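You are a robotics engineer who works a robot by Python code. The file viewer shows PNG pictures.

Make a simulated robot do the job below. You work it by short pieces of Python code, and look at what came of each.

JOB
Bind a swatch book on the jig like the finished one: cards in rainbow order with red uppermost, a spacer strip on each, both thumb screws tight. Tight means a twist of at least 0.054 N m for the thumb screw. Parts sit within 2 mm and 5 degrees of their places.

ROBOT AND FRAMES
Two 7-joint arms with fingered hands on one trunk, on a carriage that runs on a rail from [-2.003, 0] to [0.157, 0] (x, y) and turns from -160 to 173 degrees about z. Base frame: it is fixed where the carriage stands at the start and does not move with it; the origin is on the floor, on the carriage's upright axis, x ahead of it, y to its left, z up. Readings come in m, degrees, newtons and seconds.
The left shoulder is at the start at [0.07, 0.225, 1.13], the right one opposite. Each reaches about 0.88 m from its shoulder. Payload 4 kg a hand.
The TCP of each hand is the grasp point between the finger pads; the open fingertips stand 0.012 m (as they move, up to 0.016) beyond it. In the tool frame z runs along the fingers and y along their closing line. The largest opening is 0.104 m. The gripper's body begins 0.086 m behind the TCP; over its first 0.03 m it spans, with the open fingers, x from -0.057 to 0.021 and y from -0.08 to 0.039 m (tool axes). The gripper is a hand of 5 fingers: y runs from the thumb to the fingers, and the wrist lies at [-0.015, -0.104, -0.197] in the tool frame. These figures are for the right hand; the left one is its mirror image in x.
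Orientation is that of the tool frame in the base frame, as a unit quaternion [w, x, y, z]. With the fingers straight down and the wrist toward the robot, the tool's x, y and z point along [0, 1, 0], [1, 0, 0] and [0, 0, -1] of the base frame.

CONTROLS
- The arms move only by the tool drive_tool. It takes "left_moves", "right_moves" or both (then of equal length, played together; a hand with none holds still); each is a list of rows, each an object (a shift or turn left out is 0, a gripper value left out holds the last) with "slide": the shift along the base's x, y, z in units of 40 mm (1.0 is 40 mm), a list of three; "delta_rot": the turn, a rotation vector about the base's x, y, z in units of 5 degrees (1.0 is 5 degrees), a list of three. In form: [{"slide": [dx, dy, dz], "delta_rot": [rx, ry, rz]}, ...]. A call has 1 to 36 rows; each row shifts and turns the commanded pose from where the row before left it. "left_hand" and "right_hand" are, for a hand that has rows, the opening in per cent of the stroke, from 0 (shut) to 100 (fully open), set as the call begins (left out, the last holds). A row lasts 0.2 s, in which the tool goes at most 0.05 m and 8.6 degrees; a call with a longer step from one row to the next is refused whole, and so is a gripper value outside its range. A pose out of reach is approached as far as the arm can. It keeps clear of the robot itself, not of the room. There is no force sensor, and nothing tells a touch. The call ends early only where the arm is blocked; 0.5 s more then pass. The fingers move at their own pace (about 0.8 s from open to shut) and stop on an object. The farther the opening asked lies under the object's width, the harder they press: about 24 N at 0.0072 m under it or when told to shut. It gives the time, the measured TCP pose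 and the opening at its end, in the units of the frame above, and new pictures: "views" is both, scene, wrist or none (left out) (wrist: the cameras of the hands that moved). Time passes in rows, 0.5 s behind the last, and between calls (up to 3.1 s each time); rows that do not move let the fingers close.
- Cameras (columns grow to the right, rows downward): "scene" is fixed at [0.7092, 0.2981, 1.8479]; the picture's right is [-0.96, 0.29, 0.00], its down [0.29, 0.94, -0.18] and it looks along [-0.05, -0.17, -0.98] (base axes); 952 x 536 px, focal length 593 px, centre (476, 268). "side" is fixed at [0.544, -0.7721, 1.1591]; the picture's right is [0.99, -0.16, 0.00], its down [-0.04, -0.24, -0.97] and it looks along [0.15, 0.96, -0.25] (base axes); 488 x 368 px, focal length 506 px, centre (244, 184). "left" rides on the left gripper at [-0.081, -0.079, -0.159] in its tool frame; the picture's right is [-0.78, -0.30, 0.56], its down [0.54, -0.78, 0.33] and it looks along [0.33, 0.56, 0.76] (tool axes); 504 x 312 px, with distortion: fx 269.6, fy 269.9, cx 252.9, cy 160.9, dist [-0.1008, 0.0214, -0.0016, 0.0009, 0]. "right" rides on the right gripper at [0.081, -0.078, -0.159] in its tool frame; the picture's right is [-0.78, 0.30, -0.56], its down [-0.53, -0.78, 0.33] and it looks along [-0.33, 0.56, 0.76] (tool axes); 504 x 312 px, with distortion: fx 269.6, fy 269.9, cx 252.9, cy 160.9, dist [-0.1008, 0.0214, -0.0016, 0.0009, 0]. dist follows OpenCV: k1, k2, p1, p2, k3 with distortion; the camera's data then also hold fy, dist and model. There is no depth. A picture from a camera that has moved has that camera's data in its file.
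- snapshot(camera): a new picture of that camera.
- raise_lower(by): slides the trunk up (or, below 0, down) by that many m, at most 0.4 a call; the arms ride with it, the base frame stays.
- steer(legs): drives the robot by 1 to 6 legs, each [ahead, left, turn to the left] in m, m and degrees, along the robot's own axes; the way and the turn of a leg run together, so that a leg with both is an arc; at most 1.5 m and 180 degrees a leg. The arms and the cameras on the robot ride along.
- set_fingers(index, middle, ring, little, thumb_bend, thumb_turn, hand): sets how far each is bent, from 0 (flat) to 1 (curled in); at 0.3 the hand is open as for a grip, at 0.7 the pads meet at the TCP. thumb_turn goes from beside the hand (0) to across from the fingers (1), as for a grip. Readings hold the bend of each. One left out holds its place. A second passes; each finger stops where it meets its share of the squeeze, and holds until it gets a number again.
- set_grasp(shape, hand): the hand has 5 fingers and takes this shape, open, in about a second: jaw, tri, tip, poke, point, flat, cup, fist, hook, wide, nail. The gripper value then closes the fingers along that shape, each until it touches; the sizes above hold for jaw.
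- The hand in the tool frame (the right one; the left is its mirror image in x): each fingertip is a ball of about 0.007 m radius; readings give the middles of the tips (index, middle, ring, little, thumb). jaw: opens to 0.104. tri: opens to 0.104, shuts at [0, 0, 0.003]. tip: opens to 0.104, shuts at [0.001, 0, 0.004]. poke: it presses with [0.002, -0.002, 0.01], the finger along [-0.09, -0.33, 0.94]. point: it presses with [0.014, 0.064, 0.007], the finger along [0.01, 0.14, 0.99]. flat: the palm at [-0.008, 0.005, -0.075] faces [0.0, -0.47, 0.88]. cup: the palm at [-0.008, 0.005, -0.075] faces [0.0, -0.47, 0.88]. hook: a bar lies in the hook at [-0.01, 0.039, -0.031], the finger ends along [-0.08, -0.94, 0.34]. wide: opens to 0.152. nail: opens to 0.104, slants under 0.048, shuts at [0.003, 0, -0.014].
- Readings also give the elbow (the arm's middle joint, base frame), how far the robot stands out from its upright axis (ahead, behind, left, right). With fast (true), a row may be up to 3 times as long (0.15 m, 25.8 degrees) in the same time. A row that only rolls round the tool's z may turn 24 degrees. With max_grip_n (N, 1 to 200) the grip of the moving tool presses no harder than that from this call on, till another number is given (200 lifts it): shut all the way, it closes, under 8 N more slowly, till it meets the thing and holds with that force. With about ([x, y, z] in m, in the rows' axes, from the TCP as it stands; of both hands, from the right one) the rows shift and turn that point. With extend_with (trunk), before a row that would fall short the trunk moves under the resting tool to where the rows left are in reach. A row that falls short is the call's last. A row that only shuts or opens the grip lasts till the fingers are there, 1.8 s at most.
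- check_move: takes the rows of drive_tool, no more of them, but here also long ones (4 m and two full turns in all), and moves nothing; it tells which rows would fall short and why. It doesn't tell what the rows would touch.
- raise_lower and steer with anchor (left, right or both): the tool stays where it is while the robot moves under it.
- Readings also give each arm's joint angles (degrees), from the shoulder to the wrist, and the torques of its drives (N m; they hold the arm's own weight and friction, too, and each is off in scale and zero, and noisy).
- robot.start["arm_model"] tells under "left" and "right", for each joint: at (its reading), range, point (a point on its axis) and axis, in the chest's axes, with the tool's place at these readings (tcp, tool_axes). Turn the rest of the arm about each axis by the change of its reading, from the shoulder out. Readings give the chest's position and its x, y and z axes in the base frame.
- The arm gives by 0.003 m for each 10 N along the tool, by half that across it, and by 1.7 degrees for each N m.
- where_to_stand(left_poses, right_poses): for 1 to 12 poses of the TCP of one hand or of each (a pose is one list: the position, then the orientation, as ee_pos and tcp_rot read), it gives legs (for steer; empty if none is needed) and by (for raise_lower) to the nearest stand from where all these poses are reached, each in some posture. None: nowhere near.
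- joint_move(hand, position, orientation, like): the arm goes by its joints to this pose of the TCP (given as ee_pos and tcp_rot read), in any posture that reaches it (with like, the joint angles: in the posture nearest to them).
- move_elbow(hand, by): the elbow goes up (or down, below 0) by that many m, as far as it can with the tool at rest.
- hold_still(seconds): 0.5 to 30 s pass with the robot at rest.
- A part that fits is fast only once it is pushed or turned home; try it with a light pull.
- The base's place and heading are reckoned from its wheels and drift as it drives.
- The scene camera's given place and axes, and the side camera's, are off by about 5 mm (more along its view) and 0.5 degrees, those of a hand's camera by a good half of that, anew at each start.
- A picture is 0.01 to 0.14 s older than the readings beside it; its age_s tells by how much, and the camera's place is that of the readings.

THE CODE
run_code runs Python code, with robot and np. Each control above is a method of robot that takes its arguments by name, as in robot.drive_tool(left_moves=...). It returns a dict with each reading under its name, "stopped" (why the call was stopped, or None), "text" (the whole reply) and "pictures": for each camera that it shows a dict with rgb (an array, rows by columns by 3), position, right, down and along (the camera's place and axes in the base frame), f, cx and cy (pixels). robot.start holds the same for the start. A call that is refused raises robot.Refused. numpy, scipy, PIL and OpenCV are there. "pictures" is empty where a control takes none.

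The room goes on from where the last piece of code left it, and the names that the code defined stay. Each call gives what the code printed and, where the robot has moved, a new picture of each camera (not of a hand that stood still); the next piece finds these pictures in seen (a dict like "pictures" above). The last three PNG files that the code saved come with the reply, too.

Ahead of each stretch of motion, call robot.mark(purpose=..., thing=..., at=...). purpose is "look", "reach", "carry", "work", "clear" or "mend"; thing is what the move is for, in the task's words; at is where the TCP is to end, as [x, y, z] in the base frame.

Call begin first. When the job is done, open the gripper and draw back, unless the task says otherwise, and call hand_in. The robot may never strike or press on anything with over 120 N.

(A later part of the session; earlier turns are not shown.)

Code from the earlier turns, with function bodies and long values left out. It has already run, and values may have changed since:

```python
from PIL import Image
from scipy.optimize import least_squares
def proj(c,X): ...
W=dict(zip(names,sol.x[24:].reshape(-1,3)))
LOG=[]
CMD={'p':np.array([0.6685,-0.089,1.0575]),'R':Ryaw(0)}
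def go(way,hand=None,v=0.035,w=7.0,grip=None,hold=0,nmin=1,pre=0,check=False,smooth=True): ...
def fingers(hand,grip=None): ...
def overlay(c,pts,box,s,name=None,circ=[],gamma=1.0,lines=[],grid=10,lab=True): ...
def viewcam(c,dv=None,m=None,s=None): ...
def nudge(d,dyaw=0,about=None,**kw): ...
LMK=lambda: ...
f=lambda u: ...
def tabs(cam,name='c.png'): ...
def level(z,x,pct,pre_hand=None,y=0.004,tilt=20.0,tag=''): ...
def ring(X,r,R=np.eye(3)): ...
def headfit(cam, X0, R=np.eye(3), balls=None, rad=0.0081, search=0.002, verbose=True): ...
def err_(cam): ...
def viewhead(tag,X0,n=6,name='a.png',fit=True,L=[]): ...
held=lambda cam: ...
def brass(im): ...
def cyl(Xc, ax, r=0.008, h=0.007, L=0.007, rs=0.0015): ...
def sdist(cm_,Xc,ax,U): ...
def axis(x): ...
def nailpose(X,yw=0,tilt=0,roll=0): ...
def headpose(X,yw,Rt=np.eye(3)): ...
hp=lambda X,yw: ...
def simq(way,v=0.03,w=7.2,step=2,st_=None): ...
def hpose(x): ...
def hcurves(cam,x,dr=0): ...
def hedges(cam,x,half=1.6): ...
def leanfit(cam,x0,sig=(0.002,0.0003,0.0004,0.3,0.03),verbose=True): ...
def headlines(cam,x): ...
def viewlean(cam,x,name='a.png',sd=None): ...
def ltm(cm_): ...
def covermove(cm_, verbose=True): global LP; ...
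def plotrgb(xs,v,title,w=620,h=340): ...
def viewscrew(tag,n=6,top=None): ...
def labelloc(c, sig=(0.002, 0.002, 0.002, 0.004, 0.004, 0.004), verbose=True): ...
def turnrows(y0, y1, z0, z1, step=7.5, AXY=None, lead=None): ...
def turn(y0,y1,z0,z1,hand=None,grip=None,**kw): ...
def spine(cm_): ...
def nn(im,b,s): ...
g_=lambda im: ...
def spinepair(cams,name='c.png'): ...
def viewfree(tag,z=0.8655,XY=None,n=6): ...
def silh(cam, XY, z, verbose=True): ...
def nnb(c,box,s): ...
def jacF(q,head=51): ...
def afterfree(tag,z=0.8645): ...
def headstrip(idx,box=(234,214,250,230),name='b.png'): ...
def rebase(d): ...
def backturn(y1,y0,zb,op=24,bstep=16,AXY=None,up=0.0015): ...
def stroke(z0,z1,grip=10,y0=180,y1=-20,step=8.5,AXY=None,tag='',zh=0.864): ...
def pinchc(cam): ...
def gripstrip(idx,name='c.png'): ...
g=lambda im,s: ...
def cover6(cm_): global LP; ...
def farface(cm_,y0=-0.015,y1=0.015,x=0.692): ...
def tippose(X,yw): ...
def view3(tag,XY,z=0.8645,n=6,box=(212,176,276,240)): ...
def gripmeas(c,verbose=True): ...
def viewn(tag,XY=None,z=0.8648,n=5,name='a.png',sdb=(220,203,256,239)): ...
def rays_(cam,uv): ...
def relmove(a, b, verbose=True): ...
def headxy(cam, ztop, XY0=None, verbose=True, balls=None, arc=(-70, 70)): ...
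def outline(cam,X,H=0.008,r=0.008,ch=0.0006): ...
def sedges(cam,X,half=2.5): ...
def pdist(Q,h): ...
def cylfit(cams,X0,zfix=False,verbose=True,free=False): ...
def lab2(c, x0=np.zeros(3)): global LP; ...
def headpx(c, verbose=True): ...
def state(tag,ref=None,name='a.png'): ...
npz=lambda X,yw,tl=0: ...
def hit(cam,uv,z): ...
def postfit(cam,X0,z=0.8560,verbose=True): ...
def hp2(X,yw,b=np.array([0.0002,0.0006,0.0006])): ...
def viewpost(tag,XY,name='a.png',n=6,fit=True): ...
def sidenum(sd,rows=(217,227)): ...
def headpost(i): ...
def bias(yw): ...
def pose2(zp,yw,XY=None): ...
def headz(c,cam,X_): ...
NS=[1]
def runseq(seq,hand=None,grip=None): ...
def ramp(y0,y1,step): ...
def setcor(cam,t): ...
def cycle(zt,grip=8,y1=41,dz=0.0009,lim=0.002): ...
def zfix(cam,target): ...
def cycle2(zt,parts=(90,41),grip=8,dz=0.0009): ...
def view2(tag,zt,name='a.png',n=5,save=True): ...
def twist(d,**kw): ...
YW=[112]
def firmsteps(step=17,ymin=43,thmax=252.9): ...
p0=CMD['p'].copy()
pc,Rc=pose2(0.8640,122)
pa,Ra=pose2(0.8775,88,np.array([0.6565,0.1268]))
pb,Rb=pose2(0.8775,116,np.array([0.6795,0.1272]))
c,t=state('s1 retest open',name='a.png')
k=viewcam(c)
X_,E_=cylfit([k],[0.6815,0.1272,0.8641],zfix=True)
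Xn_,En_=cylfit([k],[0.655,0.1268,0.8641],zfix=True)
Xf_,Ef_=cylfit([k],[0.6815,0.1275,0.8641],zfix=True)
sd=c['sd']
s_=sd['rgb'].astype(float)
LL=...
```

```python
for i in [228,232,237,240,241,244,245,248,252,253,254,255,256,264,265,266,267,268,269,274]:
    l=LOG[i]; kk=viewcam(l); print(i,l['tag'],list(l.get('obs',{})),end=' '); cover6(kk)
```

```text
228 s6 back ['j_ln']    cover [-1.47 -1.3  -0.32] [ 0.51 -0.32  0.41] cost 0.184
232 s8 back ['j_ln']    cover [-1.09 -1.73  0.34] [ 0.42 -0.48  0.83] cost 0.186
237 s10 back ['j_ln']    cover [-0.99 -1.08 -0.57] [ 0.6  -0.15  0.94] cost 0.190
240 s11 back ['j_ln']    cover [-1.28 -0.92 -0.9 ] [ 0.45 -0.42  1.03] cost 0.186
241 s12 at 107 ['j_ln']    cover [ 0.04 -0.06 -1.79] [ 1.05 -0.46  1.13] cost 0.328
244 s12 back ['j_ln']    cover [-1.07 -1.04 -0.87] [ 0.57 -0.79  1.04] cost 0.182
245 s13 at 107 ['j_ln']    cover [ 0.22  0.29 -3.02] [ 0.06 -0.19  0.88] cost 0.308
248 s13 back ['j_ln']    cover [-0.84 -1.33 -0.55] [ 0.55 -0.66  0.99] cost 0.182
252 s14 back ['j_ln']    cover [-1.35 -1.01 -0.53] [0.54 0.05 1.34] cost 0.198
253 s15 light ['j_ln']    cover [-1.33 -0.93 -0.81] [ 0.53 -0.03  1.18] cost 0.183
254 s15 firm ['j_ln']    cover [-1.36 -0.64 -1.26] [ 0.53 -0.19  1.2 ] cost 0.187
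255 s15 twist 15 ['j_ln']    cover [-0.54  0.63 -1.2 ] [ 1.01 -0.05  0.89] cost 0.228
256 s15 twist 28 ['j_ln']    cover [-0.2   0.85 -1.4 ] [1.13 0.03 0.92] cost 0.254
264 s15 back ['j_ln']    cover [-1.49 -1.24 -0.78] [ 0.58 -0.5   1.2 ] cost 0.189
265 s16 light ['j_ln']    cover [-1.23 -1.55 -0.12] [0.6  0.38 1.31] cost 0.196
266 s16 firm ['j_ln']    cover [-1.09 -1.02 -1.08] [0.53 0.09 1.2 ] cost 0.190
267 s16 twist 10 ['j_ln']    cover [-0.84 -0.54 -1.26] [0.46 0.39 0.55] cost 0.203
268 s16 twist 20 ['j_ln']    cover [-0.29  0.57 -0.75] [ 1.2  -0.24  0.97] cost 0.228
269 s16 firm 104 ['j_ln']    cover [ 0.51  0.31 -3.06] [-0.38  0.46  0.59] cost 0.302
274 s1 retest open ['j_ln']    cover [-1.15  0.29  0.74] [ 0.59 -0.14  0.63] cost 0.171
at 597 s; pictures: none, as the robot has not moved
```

```python
print([i for i,l in enumerate(LOG) if 'sd' in l])
from scipy.ndimage import map_coordinates, gaussian_filter
def reg(a,b,box_):
    x0,y0,x1,y1=box_; A=gaussian_filter(a['rgb'].astype(float),(0.7,0.7,0)); B=gaussian_filter(b['rgb'].astype(float),(0.7,0.7,0))
    Y,X=np.mgrid[y0:y1,x0:x1].astype(float)
    def f_(p): return np.concatenate([(map_coordinates(B[...,j],[Y+p[1],X+p[0]],order=3)*p[2]+p[3]-A[y0:y1,x0:x1,j]).ravel() for j in range(3)])/5
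    s=least_squares(f_,[0.01,0.01,1,0],loss='soft_l1'); return np.round(s.x[:2],2)
BX={'red':(218,229,226,236),'orange':(219,235,227,242),'yellow':(220,241,228,248),'violet':(224,264,232,273),'label top':(230,228,246,234),'label bot':(234,241,256,249),'tail':(232,248,262,254),'back':(232,267,260,274),'rivet':(263,269,271,275)}
now=LOG[274]['sd']
for i in [228,237,244,252,264,266,270]:
    if 'sd' in LOG[i]: print(i,LOG[i]['tag'],{n_:tuple(reg(LOG[i]['sd'],now,b_).tolist()) for n_,b_ in BX.items()})
ims=[overlay(LOG[i]['sd'],{},(212,210,268,280),11,None,gamma=0.7) for i in (252,264,274)]
Image.fromarray(np.hstack(ims)).save('a.png')
```

```text
[160, 161, 162, 164, 165, 166, 167, 168, 169, 170, 171, 172, 173, 174, 175, 176, 177, 178, 179, 180, 181, 182, 183, 184, 185, 186, 187, 188, 189, 190, 191, 192, 193, 194, 196, 199, 204, 205, 206, 207, 208, 209, 210, 211, 212, 213, 214, 215, 216, 217, 218, 219, 220, 221, 222, 223, 224, 225, 226, 227, 228, 229, 230, 231, 232, 233, 234, 235, 236, 237, 238, 239, 240, 241, 242, 243, 244, 245, 246, 247, 248, 249, 250, 251, 252, 253, 254, 255, 256, 257, 258, 259, 260, 262, 264, 265, 266, 267, 268, 269, 270, 271, 272, 274]
228 s6 back {'red': (-0.47, -0.59), 'orange': (-0.01, -0.26), 'yellow': (-0.66, -0.17), 'violet': (-1.34, -0.19), 'label top': (-0.02, -0.22), 'label bot': (-0.13, -0.17), 'tail': (-0.18, -0.18), 'back': (-1.24, 0.05), 'rivet': (-0.06, -0.02)}
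237 s10 back {'red': (-0.56, -0.58), 'orange': (-0.17, -0.19), 'yellow': (-0.55, -0.08), 'violet': (-1.24, -0.12), 'label top': (-0.43, -0.19), 'label bot': (-0.71, -0.13), 'tail': (-1.05, -0.09), 'back': (-1.19, 0.08), 'rivet': (-0.1, -0.04)}
244 s12 back {'red': (-0.31, -0.65), 'orange': (-0.43, -0.31), 'yellow': (-0.67, -0.09), 'violet': (-1.26, -0.07), 'label top': (-0.43, -0.24), 'label bot': (-0.79, -0.17), 'tail': (-1.14, -0.13), 'back': (-1.26, 0.06), 'rivet': (-0.06, -0.05)}
252 s14 back {'red': (-0.43, -0.61), 'orange': (-0.17, -0.27), 'yellow': (-0.7, -0.14), 'violet': (-1.29, -0.13), 'label top': (-0.15, -0.18), 'label bot': (-0.73, -0.12), 'tail': (-1.07, -0.08), 'back': (-1.28, 0.06), 'rivet': (-0.09, -0.05)}
264 s15 back {'red': (-0.47, -0.68), 'orange': (-0.15, -0.26), 'yellow': (-0.61, -0.21), 'violet': (-1.3, -0.09), 'label top': (-0.15, -0.25), 'label bot': (-0.76, -0.18), 'tail': (-1.05, -0.14), 'back': (-1.29, 0.06), 'rivet': (-0.06, -0.04)}
266 s16 firm {'red': (-0.32, -0.61), 'orange': (-0.43, -0.31), 'yellow': (-0.63, -0.16), 'violet': (-1.35, -0.09), 'label top': (-0.46, -0.25), 'label bot': (-0.82, -0.17), 'tail': (-1.19, -0.16), 'back': (-1.28, 0.06), 'rivet': (-0.1, -0.04)}
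270 s16 firm 88 {'red': (-0.68, -0.43), 'orange': (-0.31, 0.06), 'yellow': (-0.84, -0.08), 'violet': (-1.45, -0.14), 'label top': (-0.79, -0.27), 'label bot': (-0.42, -0.18), 'tail': (-0.95, 0.14), 'back': (-1.34, 0.08), 'rivet': (-0.04, -0.17)}
at 597 s; pictures: a.png
```

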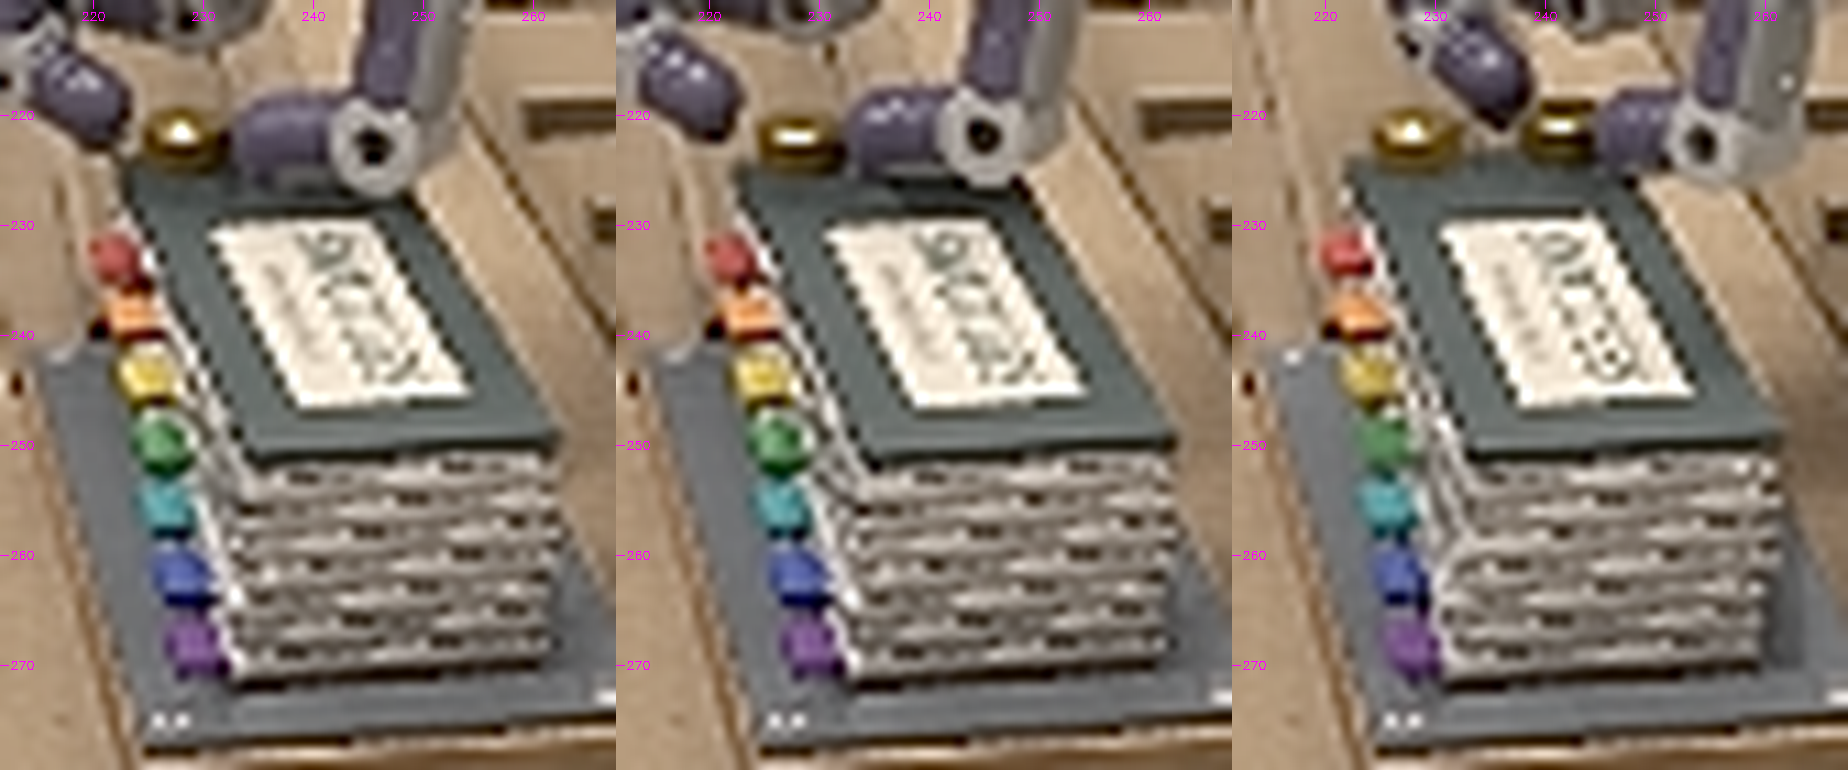

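```python
robot.mark(purpose='work',thing='first thumb screw (tighten)',at=[float(v) for v in CMD['p']+[0.0005,0.0003,-0.002]])
nudge([0.0005,0.0004,-0.0020],nmin=2)
fingers(0,8)
c,t=state('s1 retest light'); k=viewcam(c); X_,E_=cylfit([k],[0.6815,0.1272,0.8641],zfix=True); print(X_,1000*k['tR'].T@(X_-k['tp']))
for i in (253,254,255,256,265,266,267,268,269,270,271): print(i,LOG[i]['tag'],LOG[i]['r']['right_width'],end=''); gripmeas(LOG[i])
```

```text
t 597.4 stop None p [0.6839 0.1286 0.8495] yaw 122.04 tilt -2.13 0.34 w 0.0221 q [69.4, 76.8, -101.5, 101.2, 122.2, -38.5, -73.1] chest [0.1573, -0.0002, 1.241]
   rows 2 meas-cmd mm [ 0.9002 -1.5928  2.2599]
t 598.3 stop None p [0.6839 0.1288 0.8495] yaw 122.04 tilt -2.13 0.34 w 0.0134 q [69.5, 76.8, -101.5, 101.2, 122.2, -38.5, -73.1] chest [0.1573, -0.0, 1.241]
   tips [[0.0032, 0.012, -0.0136], [-0.0076, -0.0038, -0.049], [-0.0238, -0.0076, -0.057], [-0.0361, -0.0077, -0.064], [0.0029, -0.0147, -0.0157]] [0.74, 0.94, 0.96, 0.98, 0.5, 1.0]
look 275 s1 retest light
 loc s1 retest light  rms 0.00
   tcp(map) [0.6839 0.1301 0.8489] true-cmd [ 0.9 -0.1  1.6] [-0.    0.2   0.03]
   pinch [0.6821 0.1273 0.8632] balls [[0.6751, 0.1382, 0.8629], [0.6896, 0.1157, 0.864]] tips [[3.2, 12.0, -13.6], [2.9, -14.7, -15.7]]
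   head in tool [  2.98  -1.39 -15.52] 37
   index 260.96 thumb 249.12 head 252.88 (w 24.4)  twist -11.83  ecc -2.17
   torques [7.45, 3.58, 8.48, 0.47, 0.56, 0.15, 0.11]
   head top [0.6825 0.1271 0.8641] H,r [8. 8.] rms px 0.63 [37]
[0.6825 0.1271 0.8641] [  2.8523  -1.2549 -15.2581]
253 s15 light 0.0116   index 260.93 thumb 249.83 head 253.38 (w 24.0)  twist -11.09  ecc -2.00
254 s15 firm 0.0107   index 260.52 thumb 250.27 head 253.81 (w 23.9)  twist -10.25  ecc -1.59
255 s15 twist 15 0.0107   index 260.32 thumb 251.95 head 254.45 (w 23.7)  twist -8.37  ecc -1.68
256 s15 twist 28 0.0108   index 260.32 thumb 251.32 head 254.09 (w 24.6)  twist -9.00  ecc -1.73
265 s16 light 0.0129   index 261.00 thumb 249.84 head 253.76 (w 24.3)  twist -11.16  ecc -1.66
266 s16 firm 0.011   index 261.26 thumb 250.93 head 254.45 (w 24.2)  twist -10.32  ecc -1.64
267 s16 twist 10 0.0113   index 261.12 thumb 251.95 head 254.80 (w 24.1)  twist -9.17  ecc -1.74
268 s16 twist 20 0.0111   index 260.60 thumb 251.77 head 254.13 (w 24.2)  twist -8.83  ecc -2.06
269 s16 firm 104 0.0106   index 260.43 thumb 251.37 head 253.82 (w 24.6)  twist -9.05  ecc -2.08
270 s16 firm 88 0.0105   index 260.10 thumb 253.77 head 254.38 (w 26.1)  twist -6.33  ecc -2.56
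271 s16 firm 81 0.0001   index 260.43 thumb 258.32 head 242.57 (w 15.9)  twist -2.11  ecc -16.80
at 598 s; pictures: scene, right, side, a.png
```

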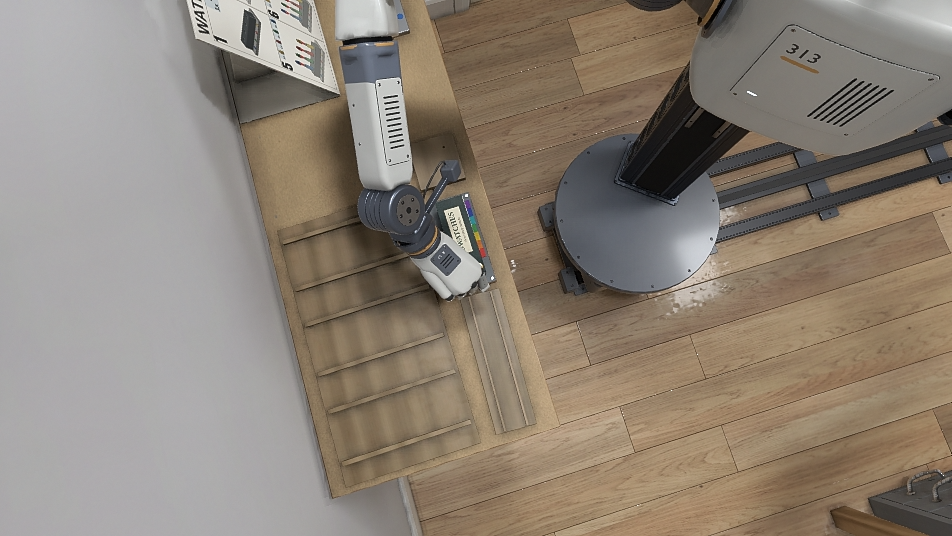

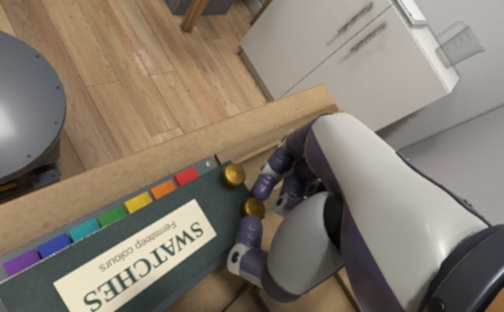

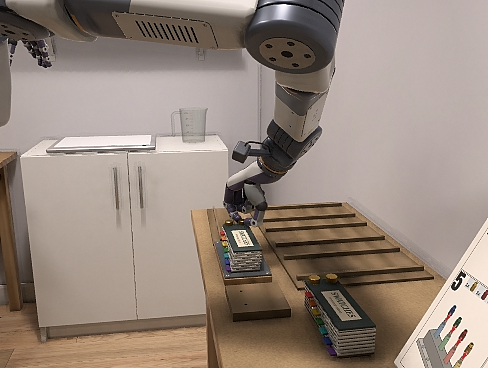

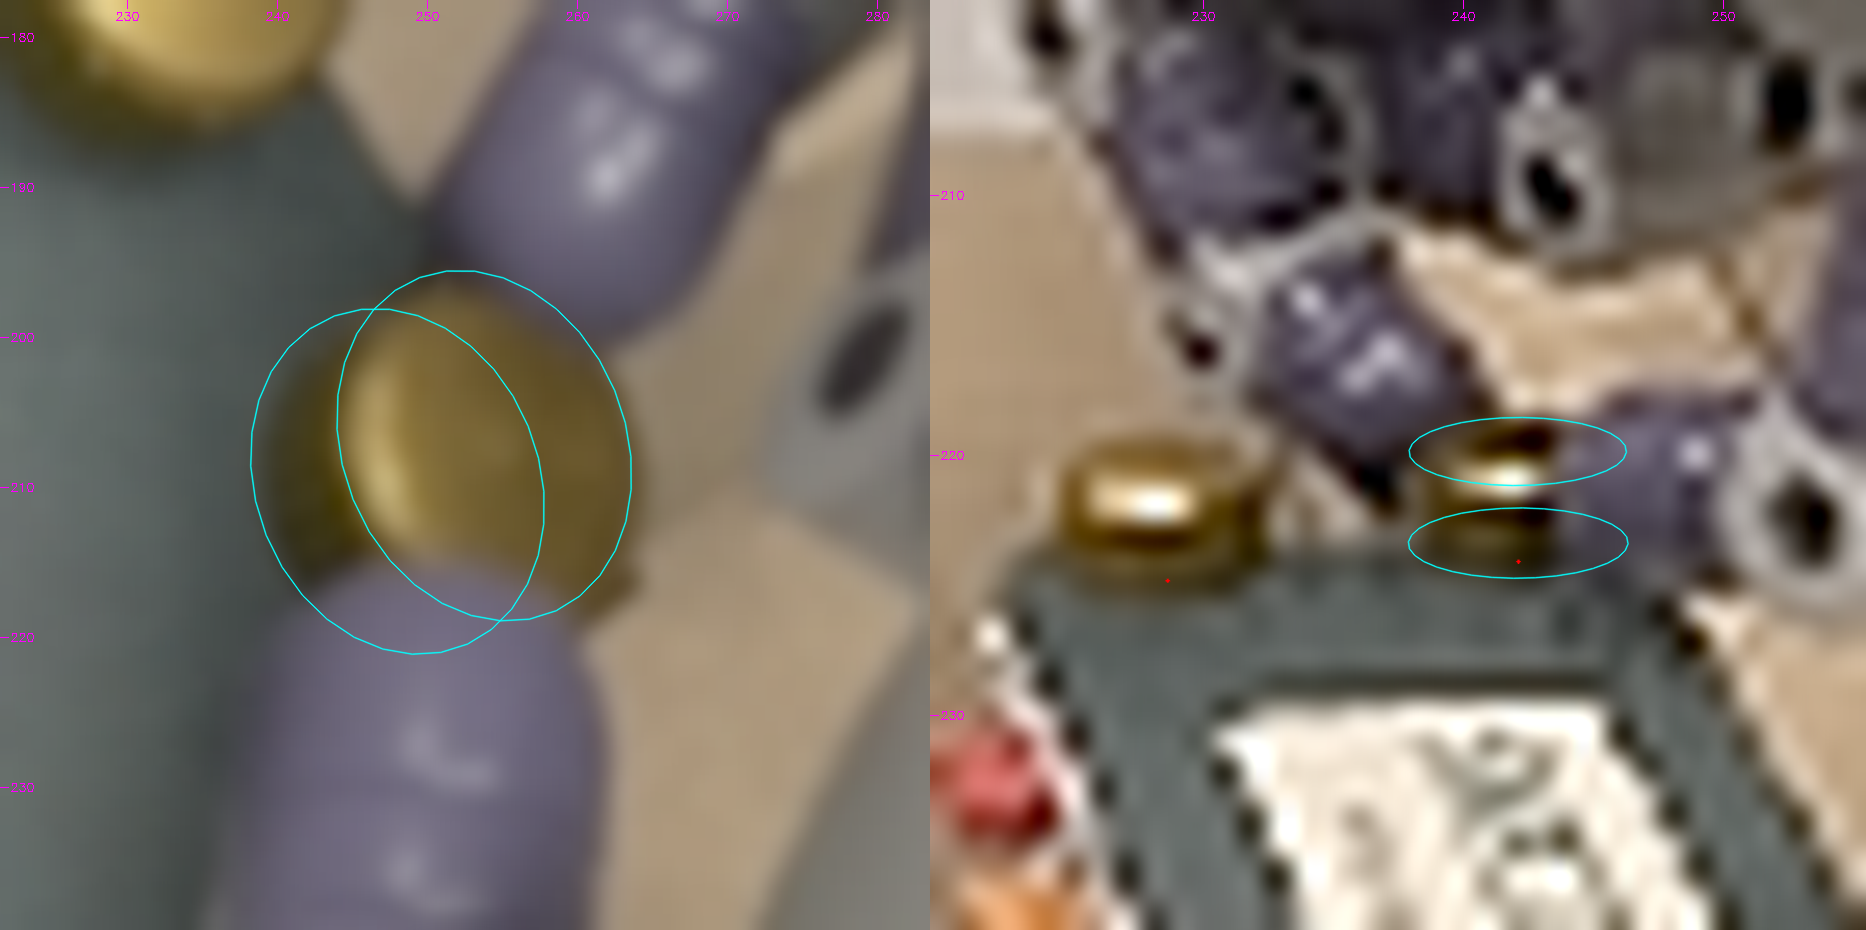

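```python
nudge([0,0,-0.0026],nmin=2); fingers(0,20)
c,t=state('s1 retest firm'); k=viewcam(c); X_,E_=cylfit([k],[0.6815,0.1272,0.8641],zfix=True); print(X_,1000*k['tR'].T@(X_-k['tp']))
```

```text
t 599.2 stop None p [0.6838 0.1304 0.8483] yaw 122.04 tilt -2.09 0.23 w 0.0118 q [69.3, 76.6, -101.4, 101.0, 122.3, -38.4, -73.2] chest [0.1568, -0.0002, 1.241]
   rows 2 meas-cmd mm [0.8002 0.2072 3.6599]
t 599.9 stop None p [0.6837 0.1306 0.8485] yaw 122.05 tilt -2.28 0.06 w 0.0104 q [69.3, 76.6, -101.4, 101.0, 122.3, -38.4, -73.2] chest [0.1567, -0.0002, 1.241]
   tips [[0.0044, 0.012, -0.0135], [-0.0077, -0.0018, -0.0582], [-0.0252, -0.0043, -0.0654], [-0.0376, -0.0062, -0.07], [0.0031, -0.0138, -0.016]] [0.74, 1.0, 1.0, 1.0, 0.5, 1.0]
look 276 s1 retest firm
 loc s1 retest firm j_ln rms 0.06
   tcp(map) [0.6839 0.131  0.8475] true-cmd [0.9 0.8 2.8] [0.14 0.17 0.01]
   pinch [0.6821 0.1281 0.8617] balls [[0.6741, 0.1384, 0.8614], [0.689, 0.1172, 0.8629]] tips [[4.4, 12.0, -13.5], [3.1, -13.8, -16.0]]
   head in tool [  3.14  -1.1  -15.5 ] 35
   index 260.12 thumb 249.43 head 252.99 (w 24.7)  twist -10.70  ecc -1.78
   torques [6.71, 4.4, 6.77, 0.54, 0.23, 0.01, -0.04]
   head top [0.682  0.127  0.8641] H,r [8. 8.] rms px 0.52 [34]
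[0.682  0.127  0.8641] [  3.7552  -1.7029 -16.6964]
at 600 s; pictures: scene, side, a.png
```

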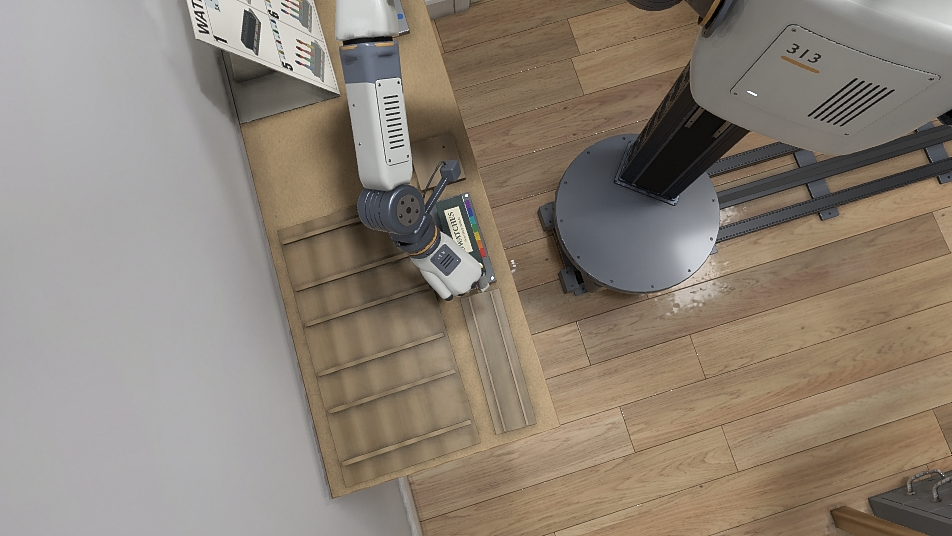

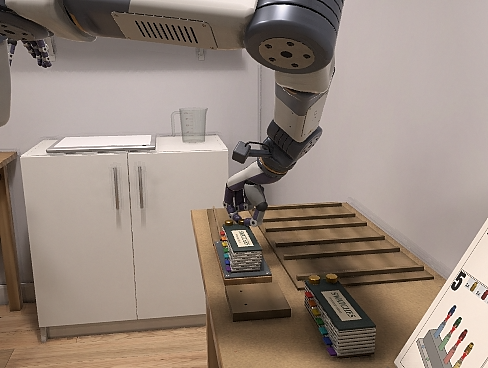

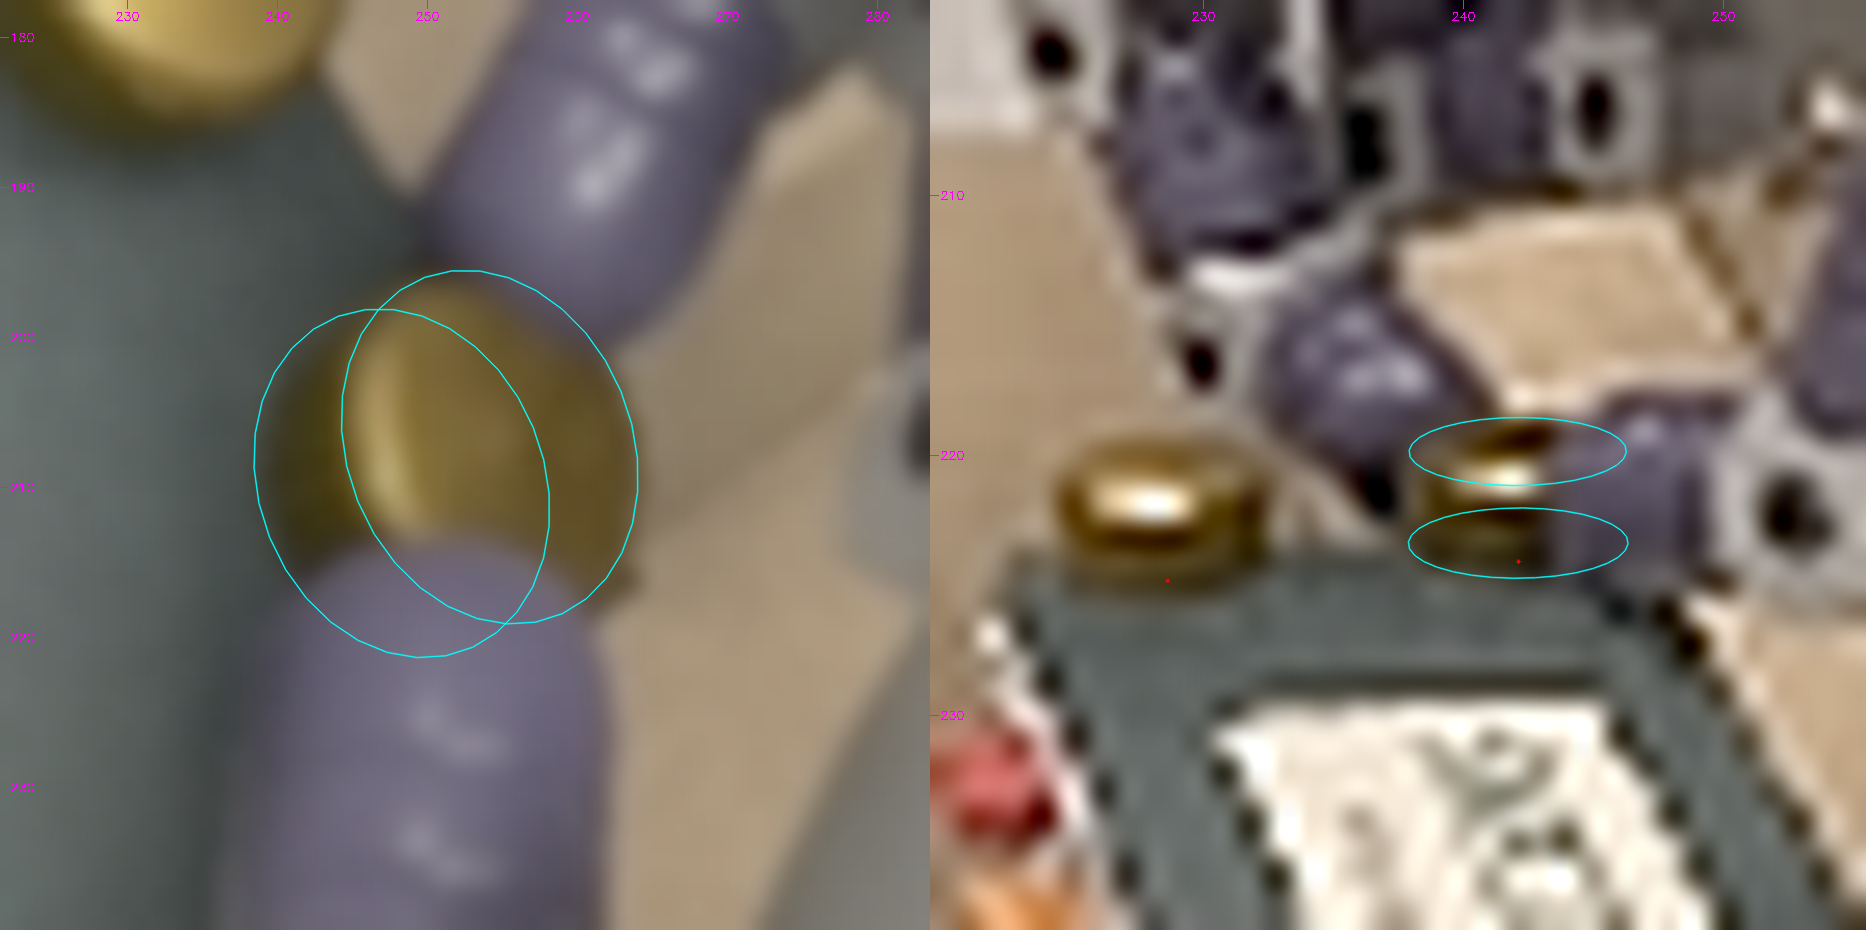

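```python
ref=c
r=twist(-10,nmin=3); YW[0]-=10
c,t=state('s1 retest 10',ref=ref); k=viewcam(c); print(covermove(k), r['right_fingertips'], r['right_width'])
```

```text
t 601.0 stop None p [0.6838 0.1302 0.8486] yaw 112.03 tilt -2.29 0.37 w 0.0103 q [69.3, 78.9, -102.8, 104.9, 116.2, -30.7, -60.5] chest [0.1567, -0.0001, 1.241]
   rows 3 meas-cmd mm [0.2911 0.3543 3.9599]
look 277 s1 retest 10
 loc s1 retest 10  rms 0.00
   tcp(map) [0.684  0.1298 0.8471] true-cmd [ 0.5 -0.1  2.5] [0.14 0.29 0.02]
   pinch [0.6818 0.1273 0.8614] balls [[0.6757, 0.1388, 0.8611], [0.6887, 0.1154, 0.8627]] tips [[4.4, 12.0, -13.5], [1.1, -14.5, -16.2]]
   head in tool [  2.73  -0.78 -15.49] 36
   index 259.89 thumb 251.12 head 253.76 (w 24.6)  twist -8.77  ecc -1.75
   torques [6.01, 4.02, 7.07, 0.62, 0.11, 0.31, -0.02]
   hand moved mm [ 0.31  0.5  -0.48] deg [ 0.045  0.151 -9.976] +- 0.511 n 161 e 2.460
   cover moved [-0.91 -1.25] yaw 0.59 n 5612 cost/n 0.23
[-0.0009 -0.0013  0.0104] [[0.0044, 0.012, -0.0135], [-0.0077, -0.0018, -0.0582], [-0.0252, -0.0043, -0.0654], [-0.0376, -0.0062, -0.07], [0.0011, -0.0145, -0.0162]] 0.0103
at 601 s; pictures: scene, right, side, a.png
```

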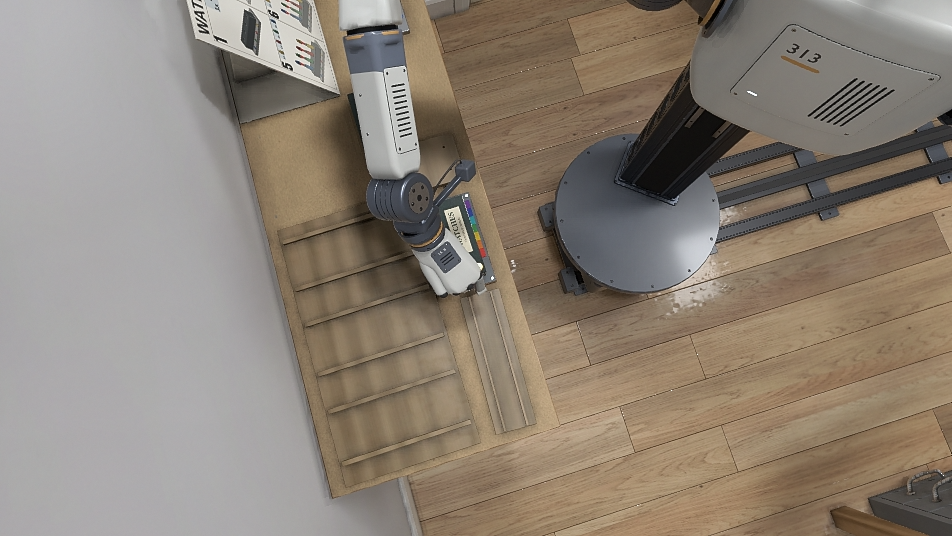

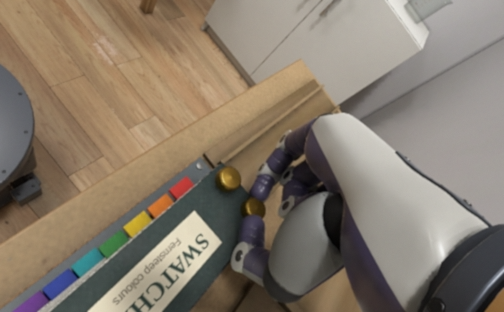

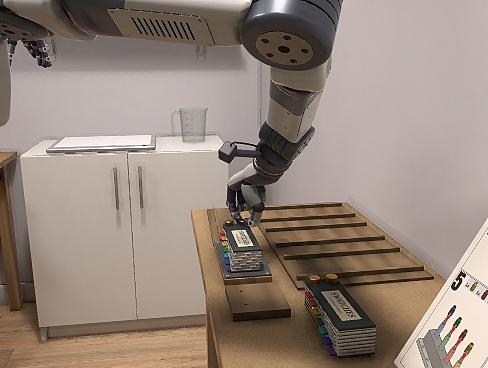

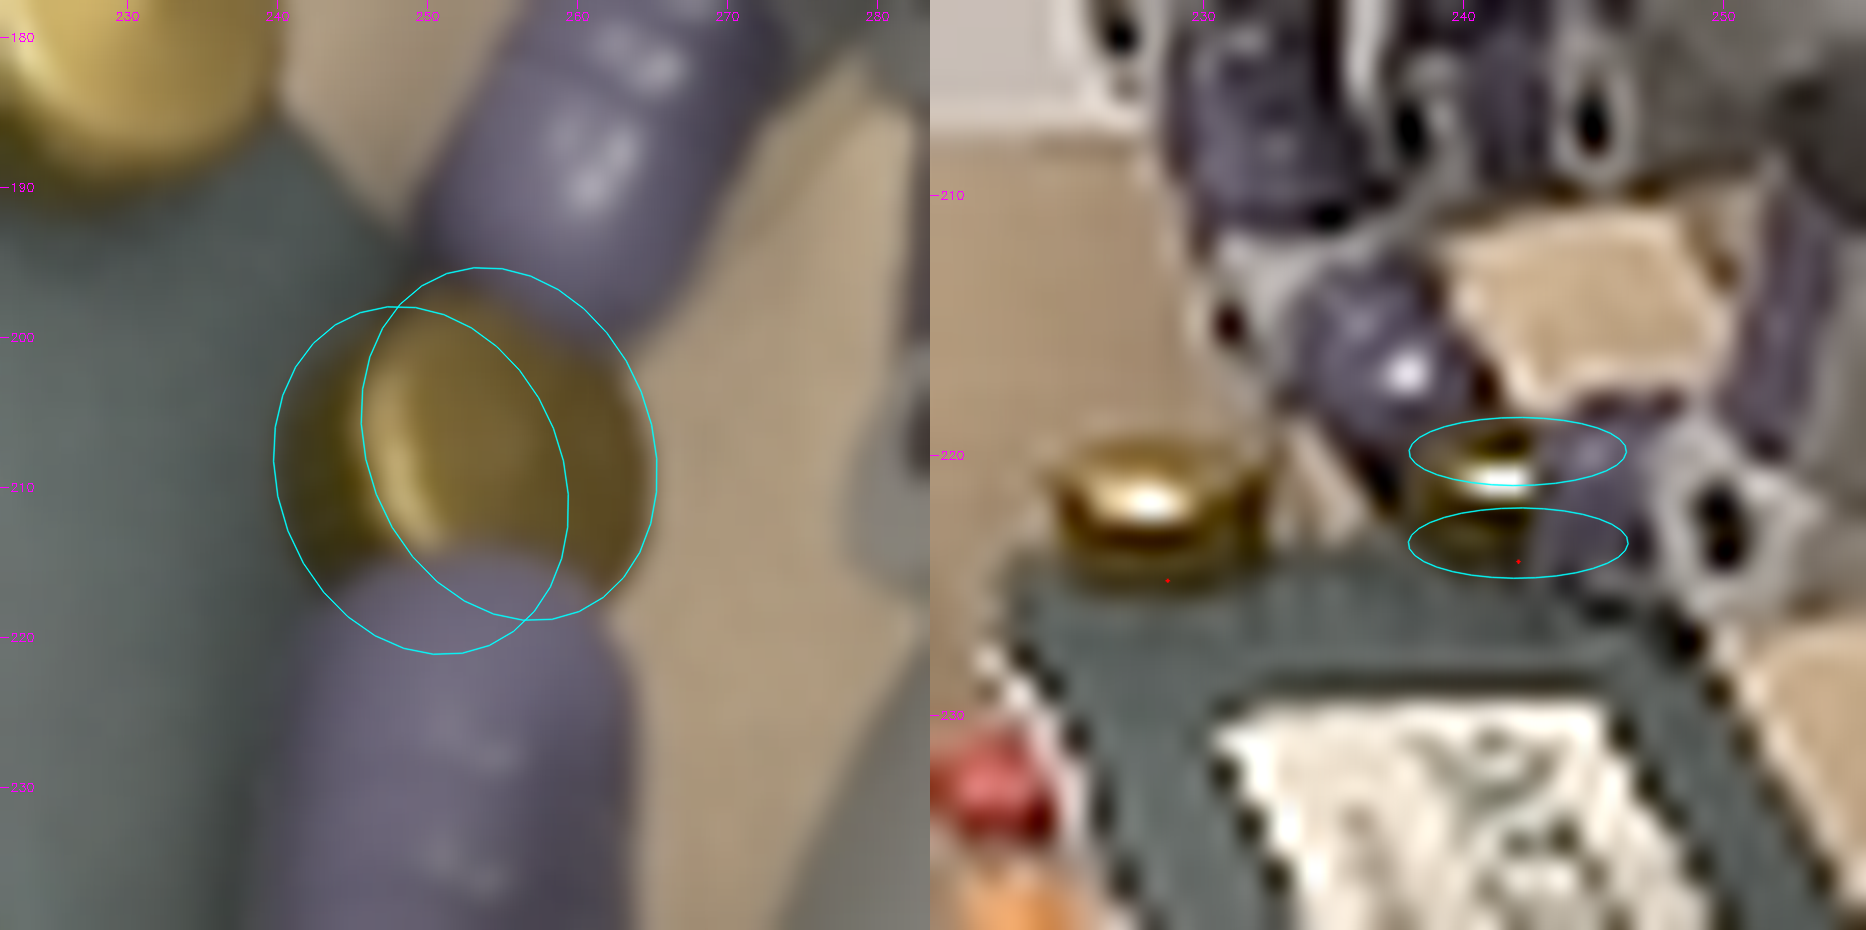

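```python
r=twist(-10,nmin=3); YW[0]-=10
c,t=state('s1 retest 20'); k=viewcam(c); print(covermove(k), r['right_fingertips'], r['right_width'])
```

```text
t 602.0 stop None p [0.6837 0.1308 0.8495] yaw 102.05 tilt -2.12 0.47 w 0.01 q [70.3, 80.6, -105.2, 108.7, 104.0, -24.0, -41.7] chest [0.1556, -0.0006, 1.2418]
   rows 3 meas-cmd mm [-0.25    1.3845  4.8599]
look 278 s1 retest 20
 loc s1 retest 20  rms 0.00
   tcp(map) [0.6838 0.1301 0.8475] true-cmd [-0.1  0.7  2.8] [0.08 0.3  0.03]
   pinch [0.6811 0.1281 0.8617] balls [[0.6788, 0.1406, 0.8608], [0.6865, 0.1162, 0.8619]] tips [[2.8, 11.8, -12.9], [0.3, -13.6, -15.0]]
   head in tool [  2.17  -1.06 -15.51] 36
   index 260.51 thumb 252.78 head 254.42 (w 24.4)  twist -7.73  ecc -2.23
   torques [6.77, 3.75, 6.16, 0.97, -0.03, 0.29, 0.19]
   cover moved [-0.98 -0.19] yaw 0.31 n 4317 cost/n 0.22
[-0.001  -0.0002  0.0054] [[0.0028, 0.0118, -0.0129], [-0.0077, -0.0018, -0.0582], [-0.0252, -0.0043, -0.0654], [-0.0376, -0.0062, -0.07], [0.0003, -0.0136, -0.015]] 0.01
at 602 s; pictures: scene, right, side, a.png
```

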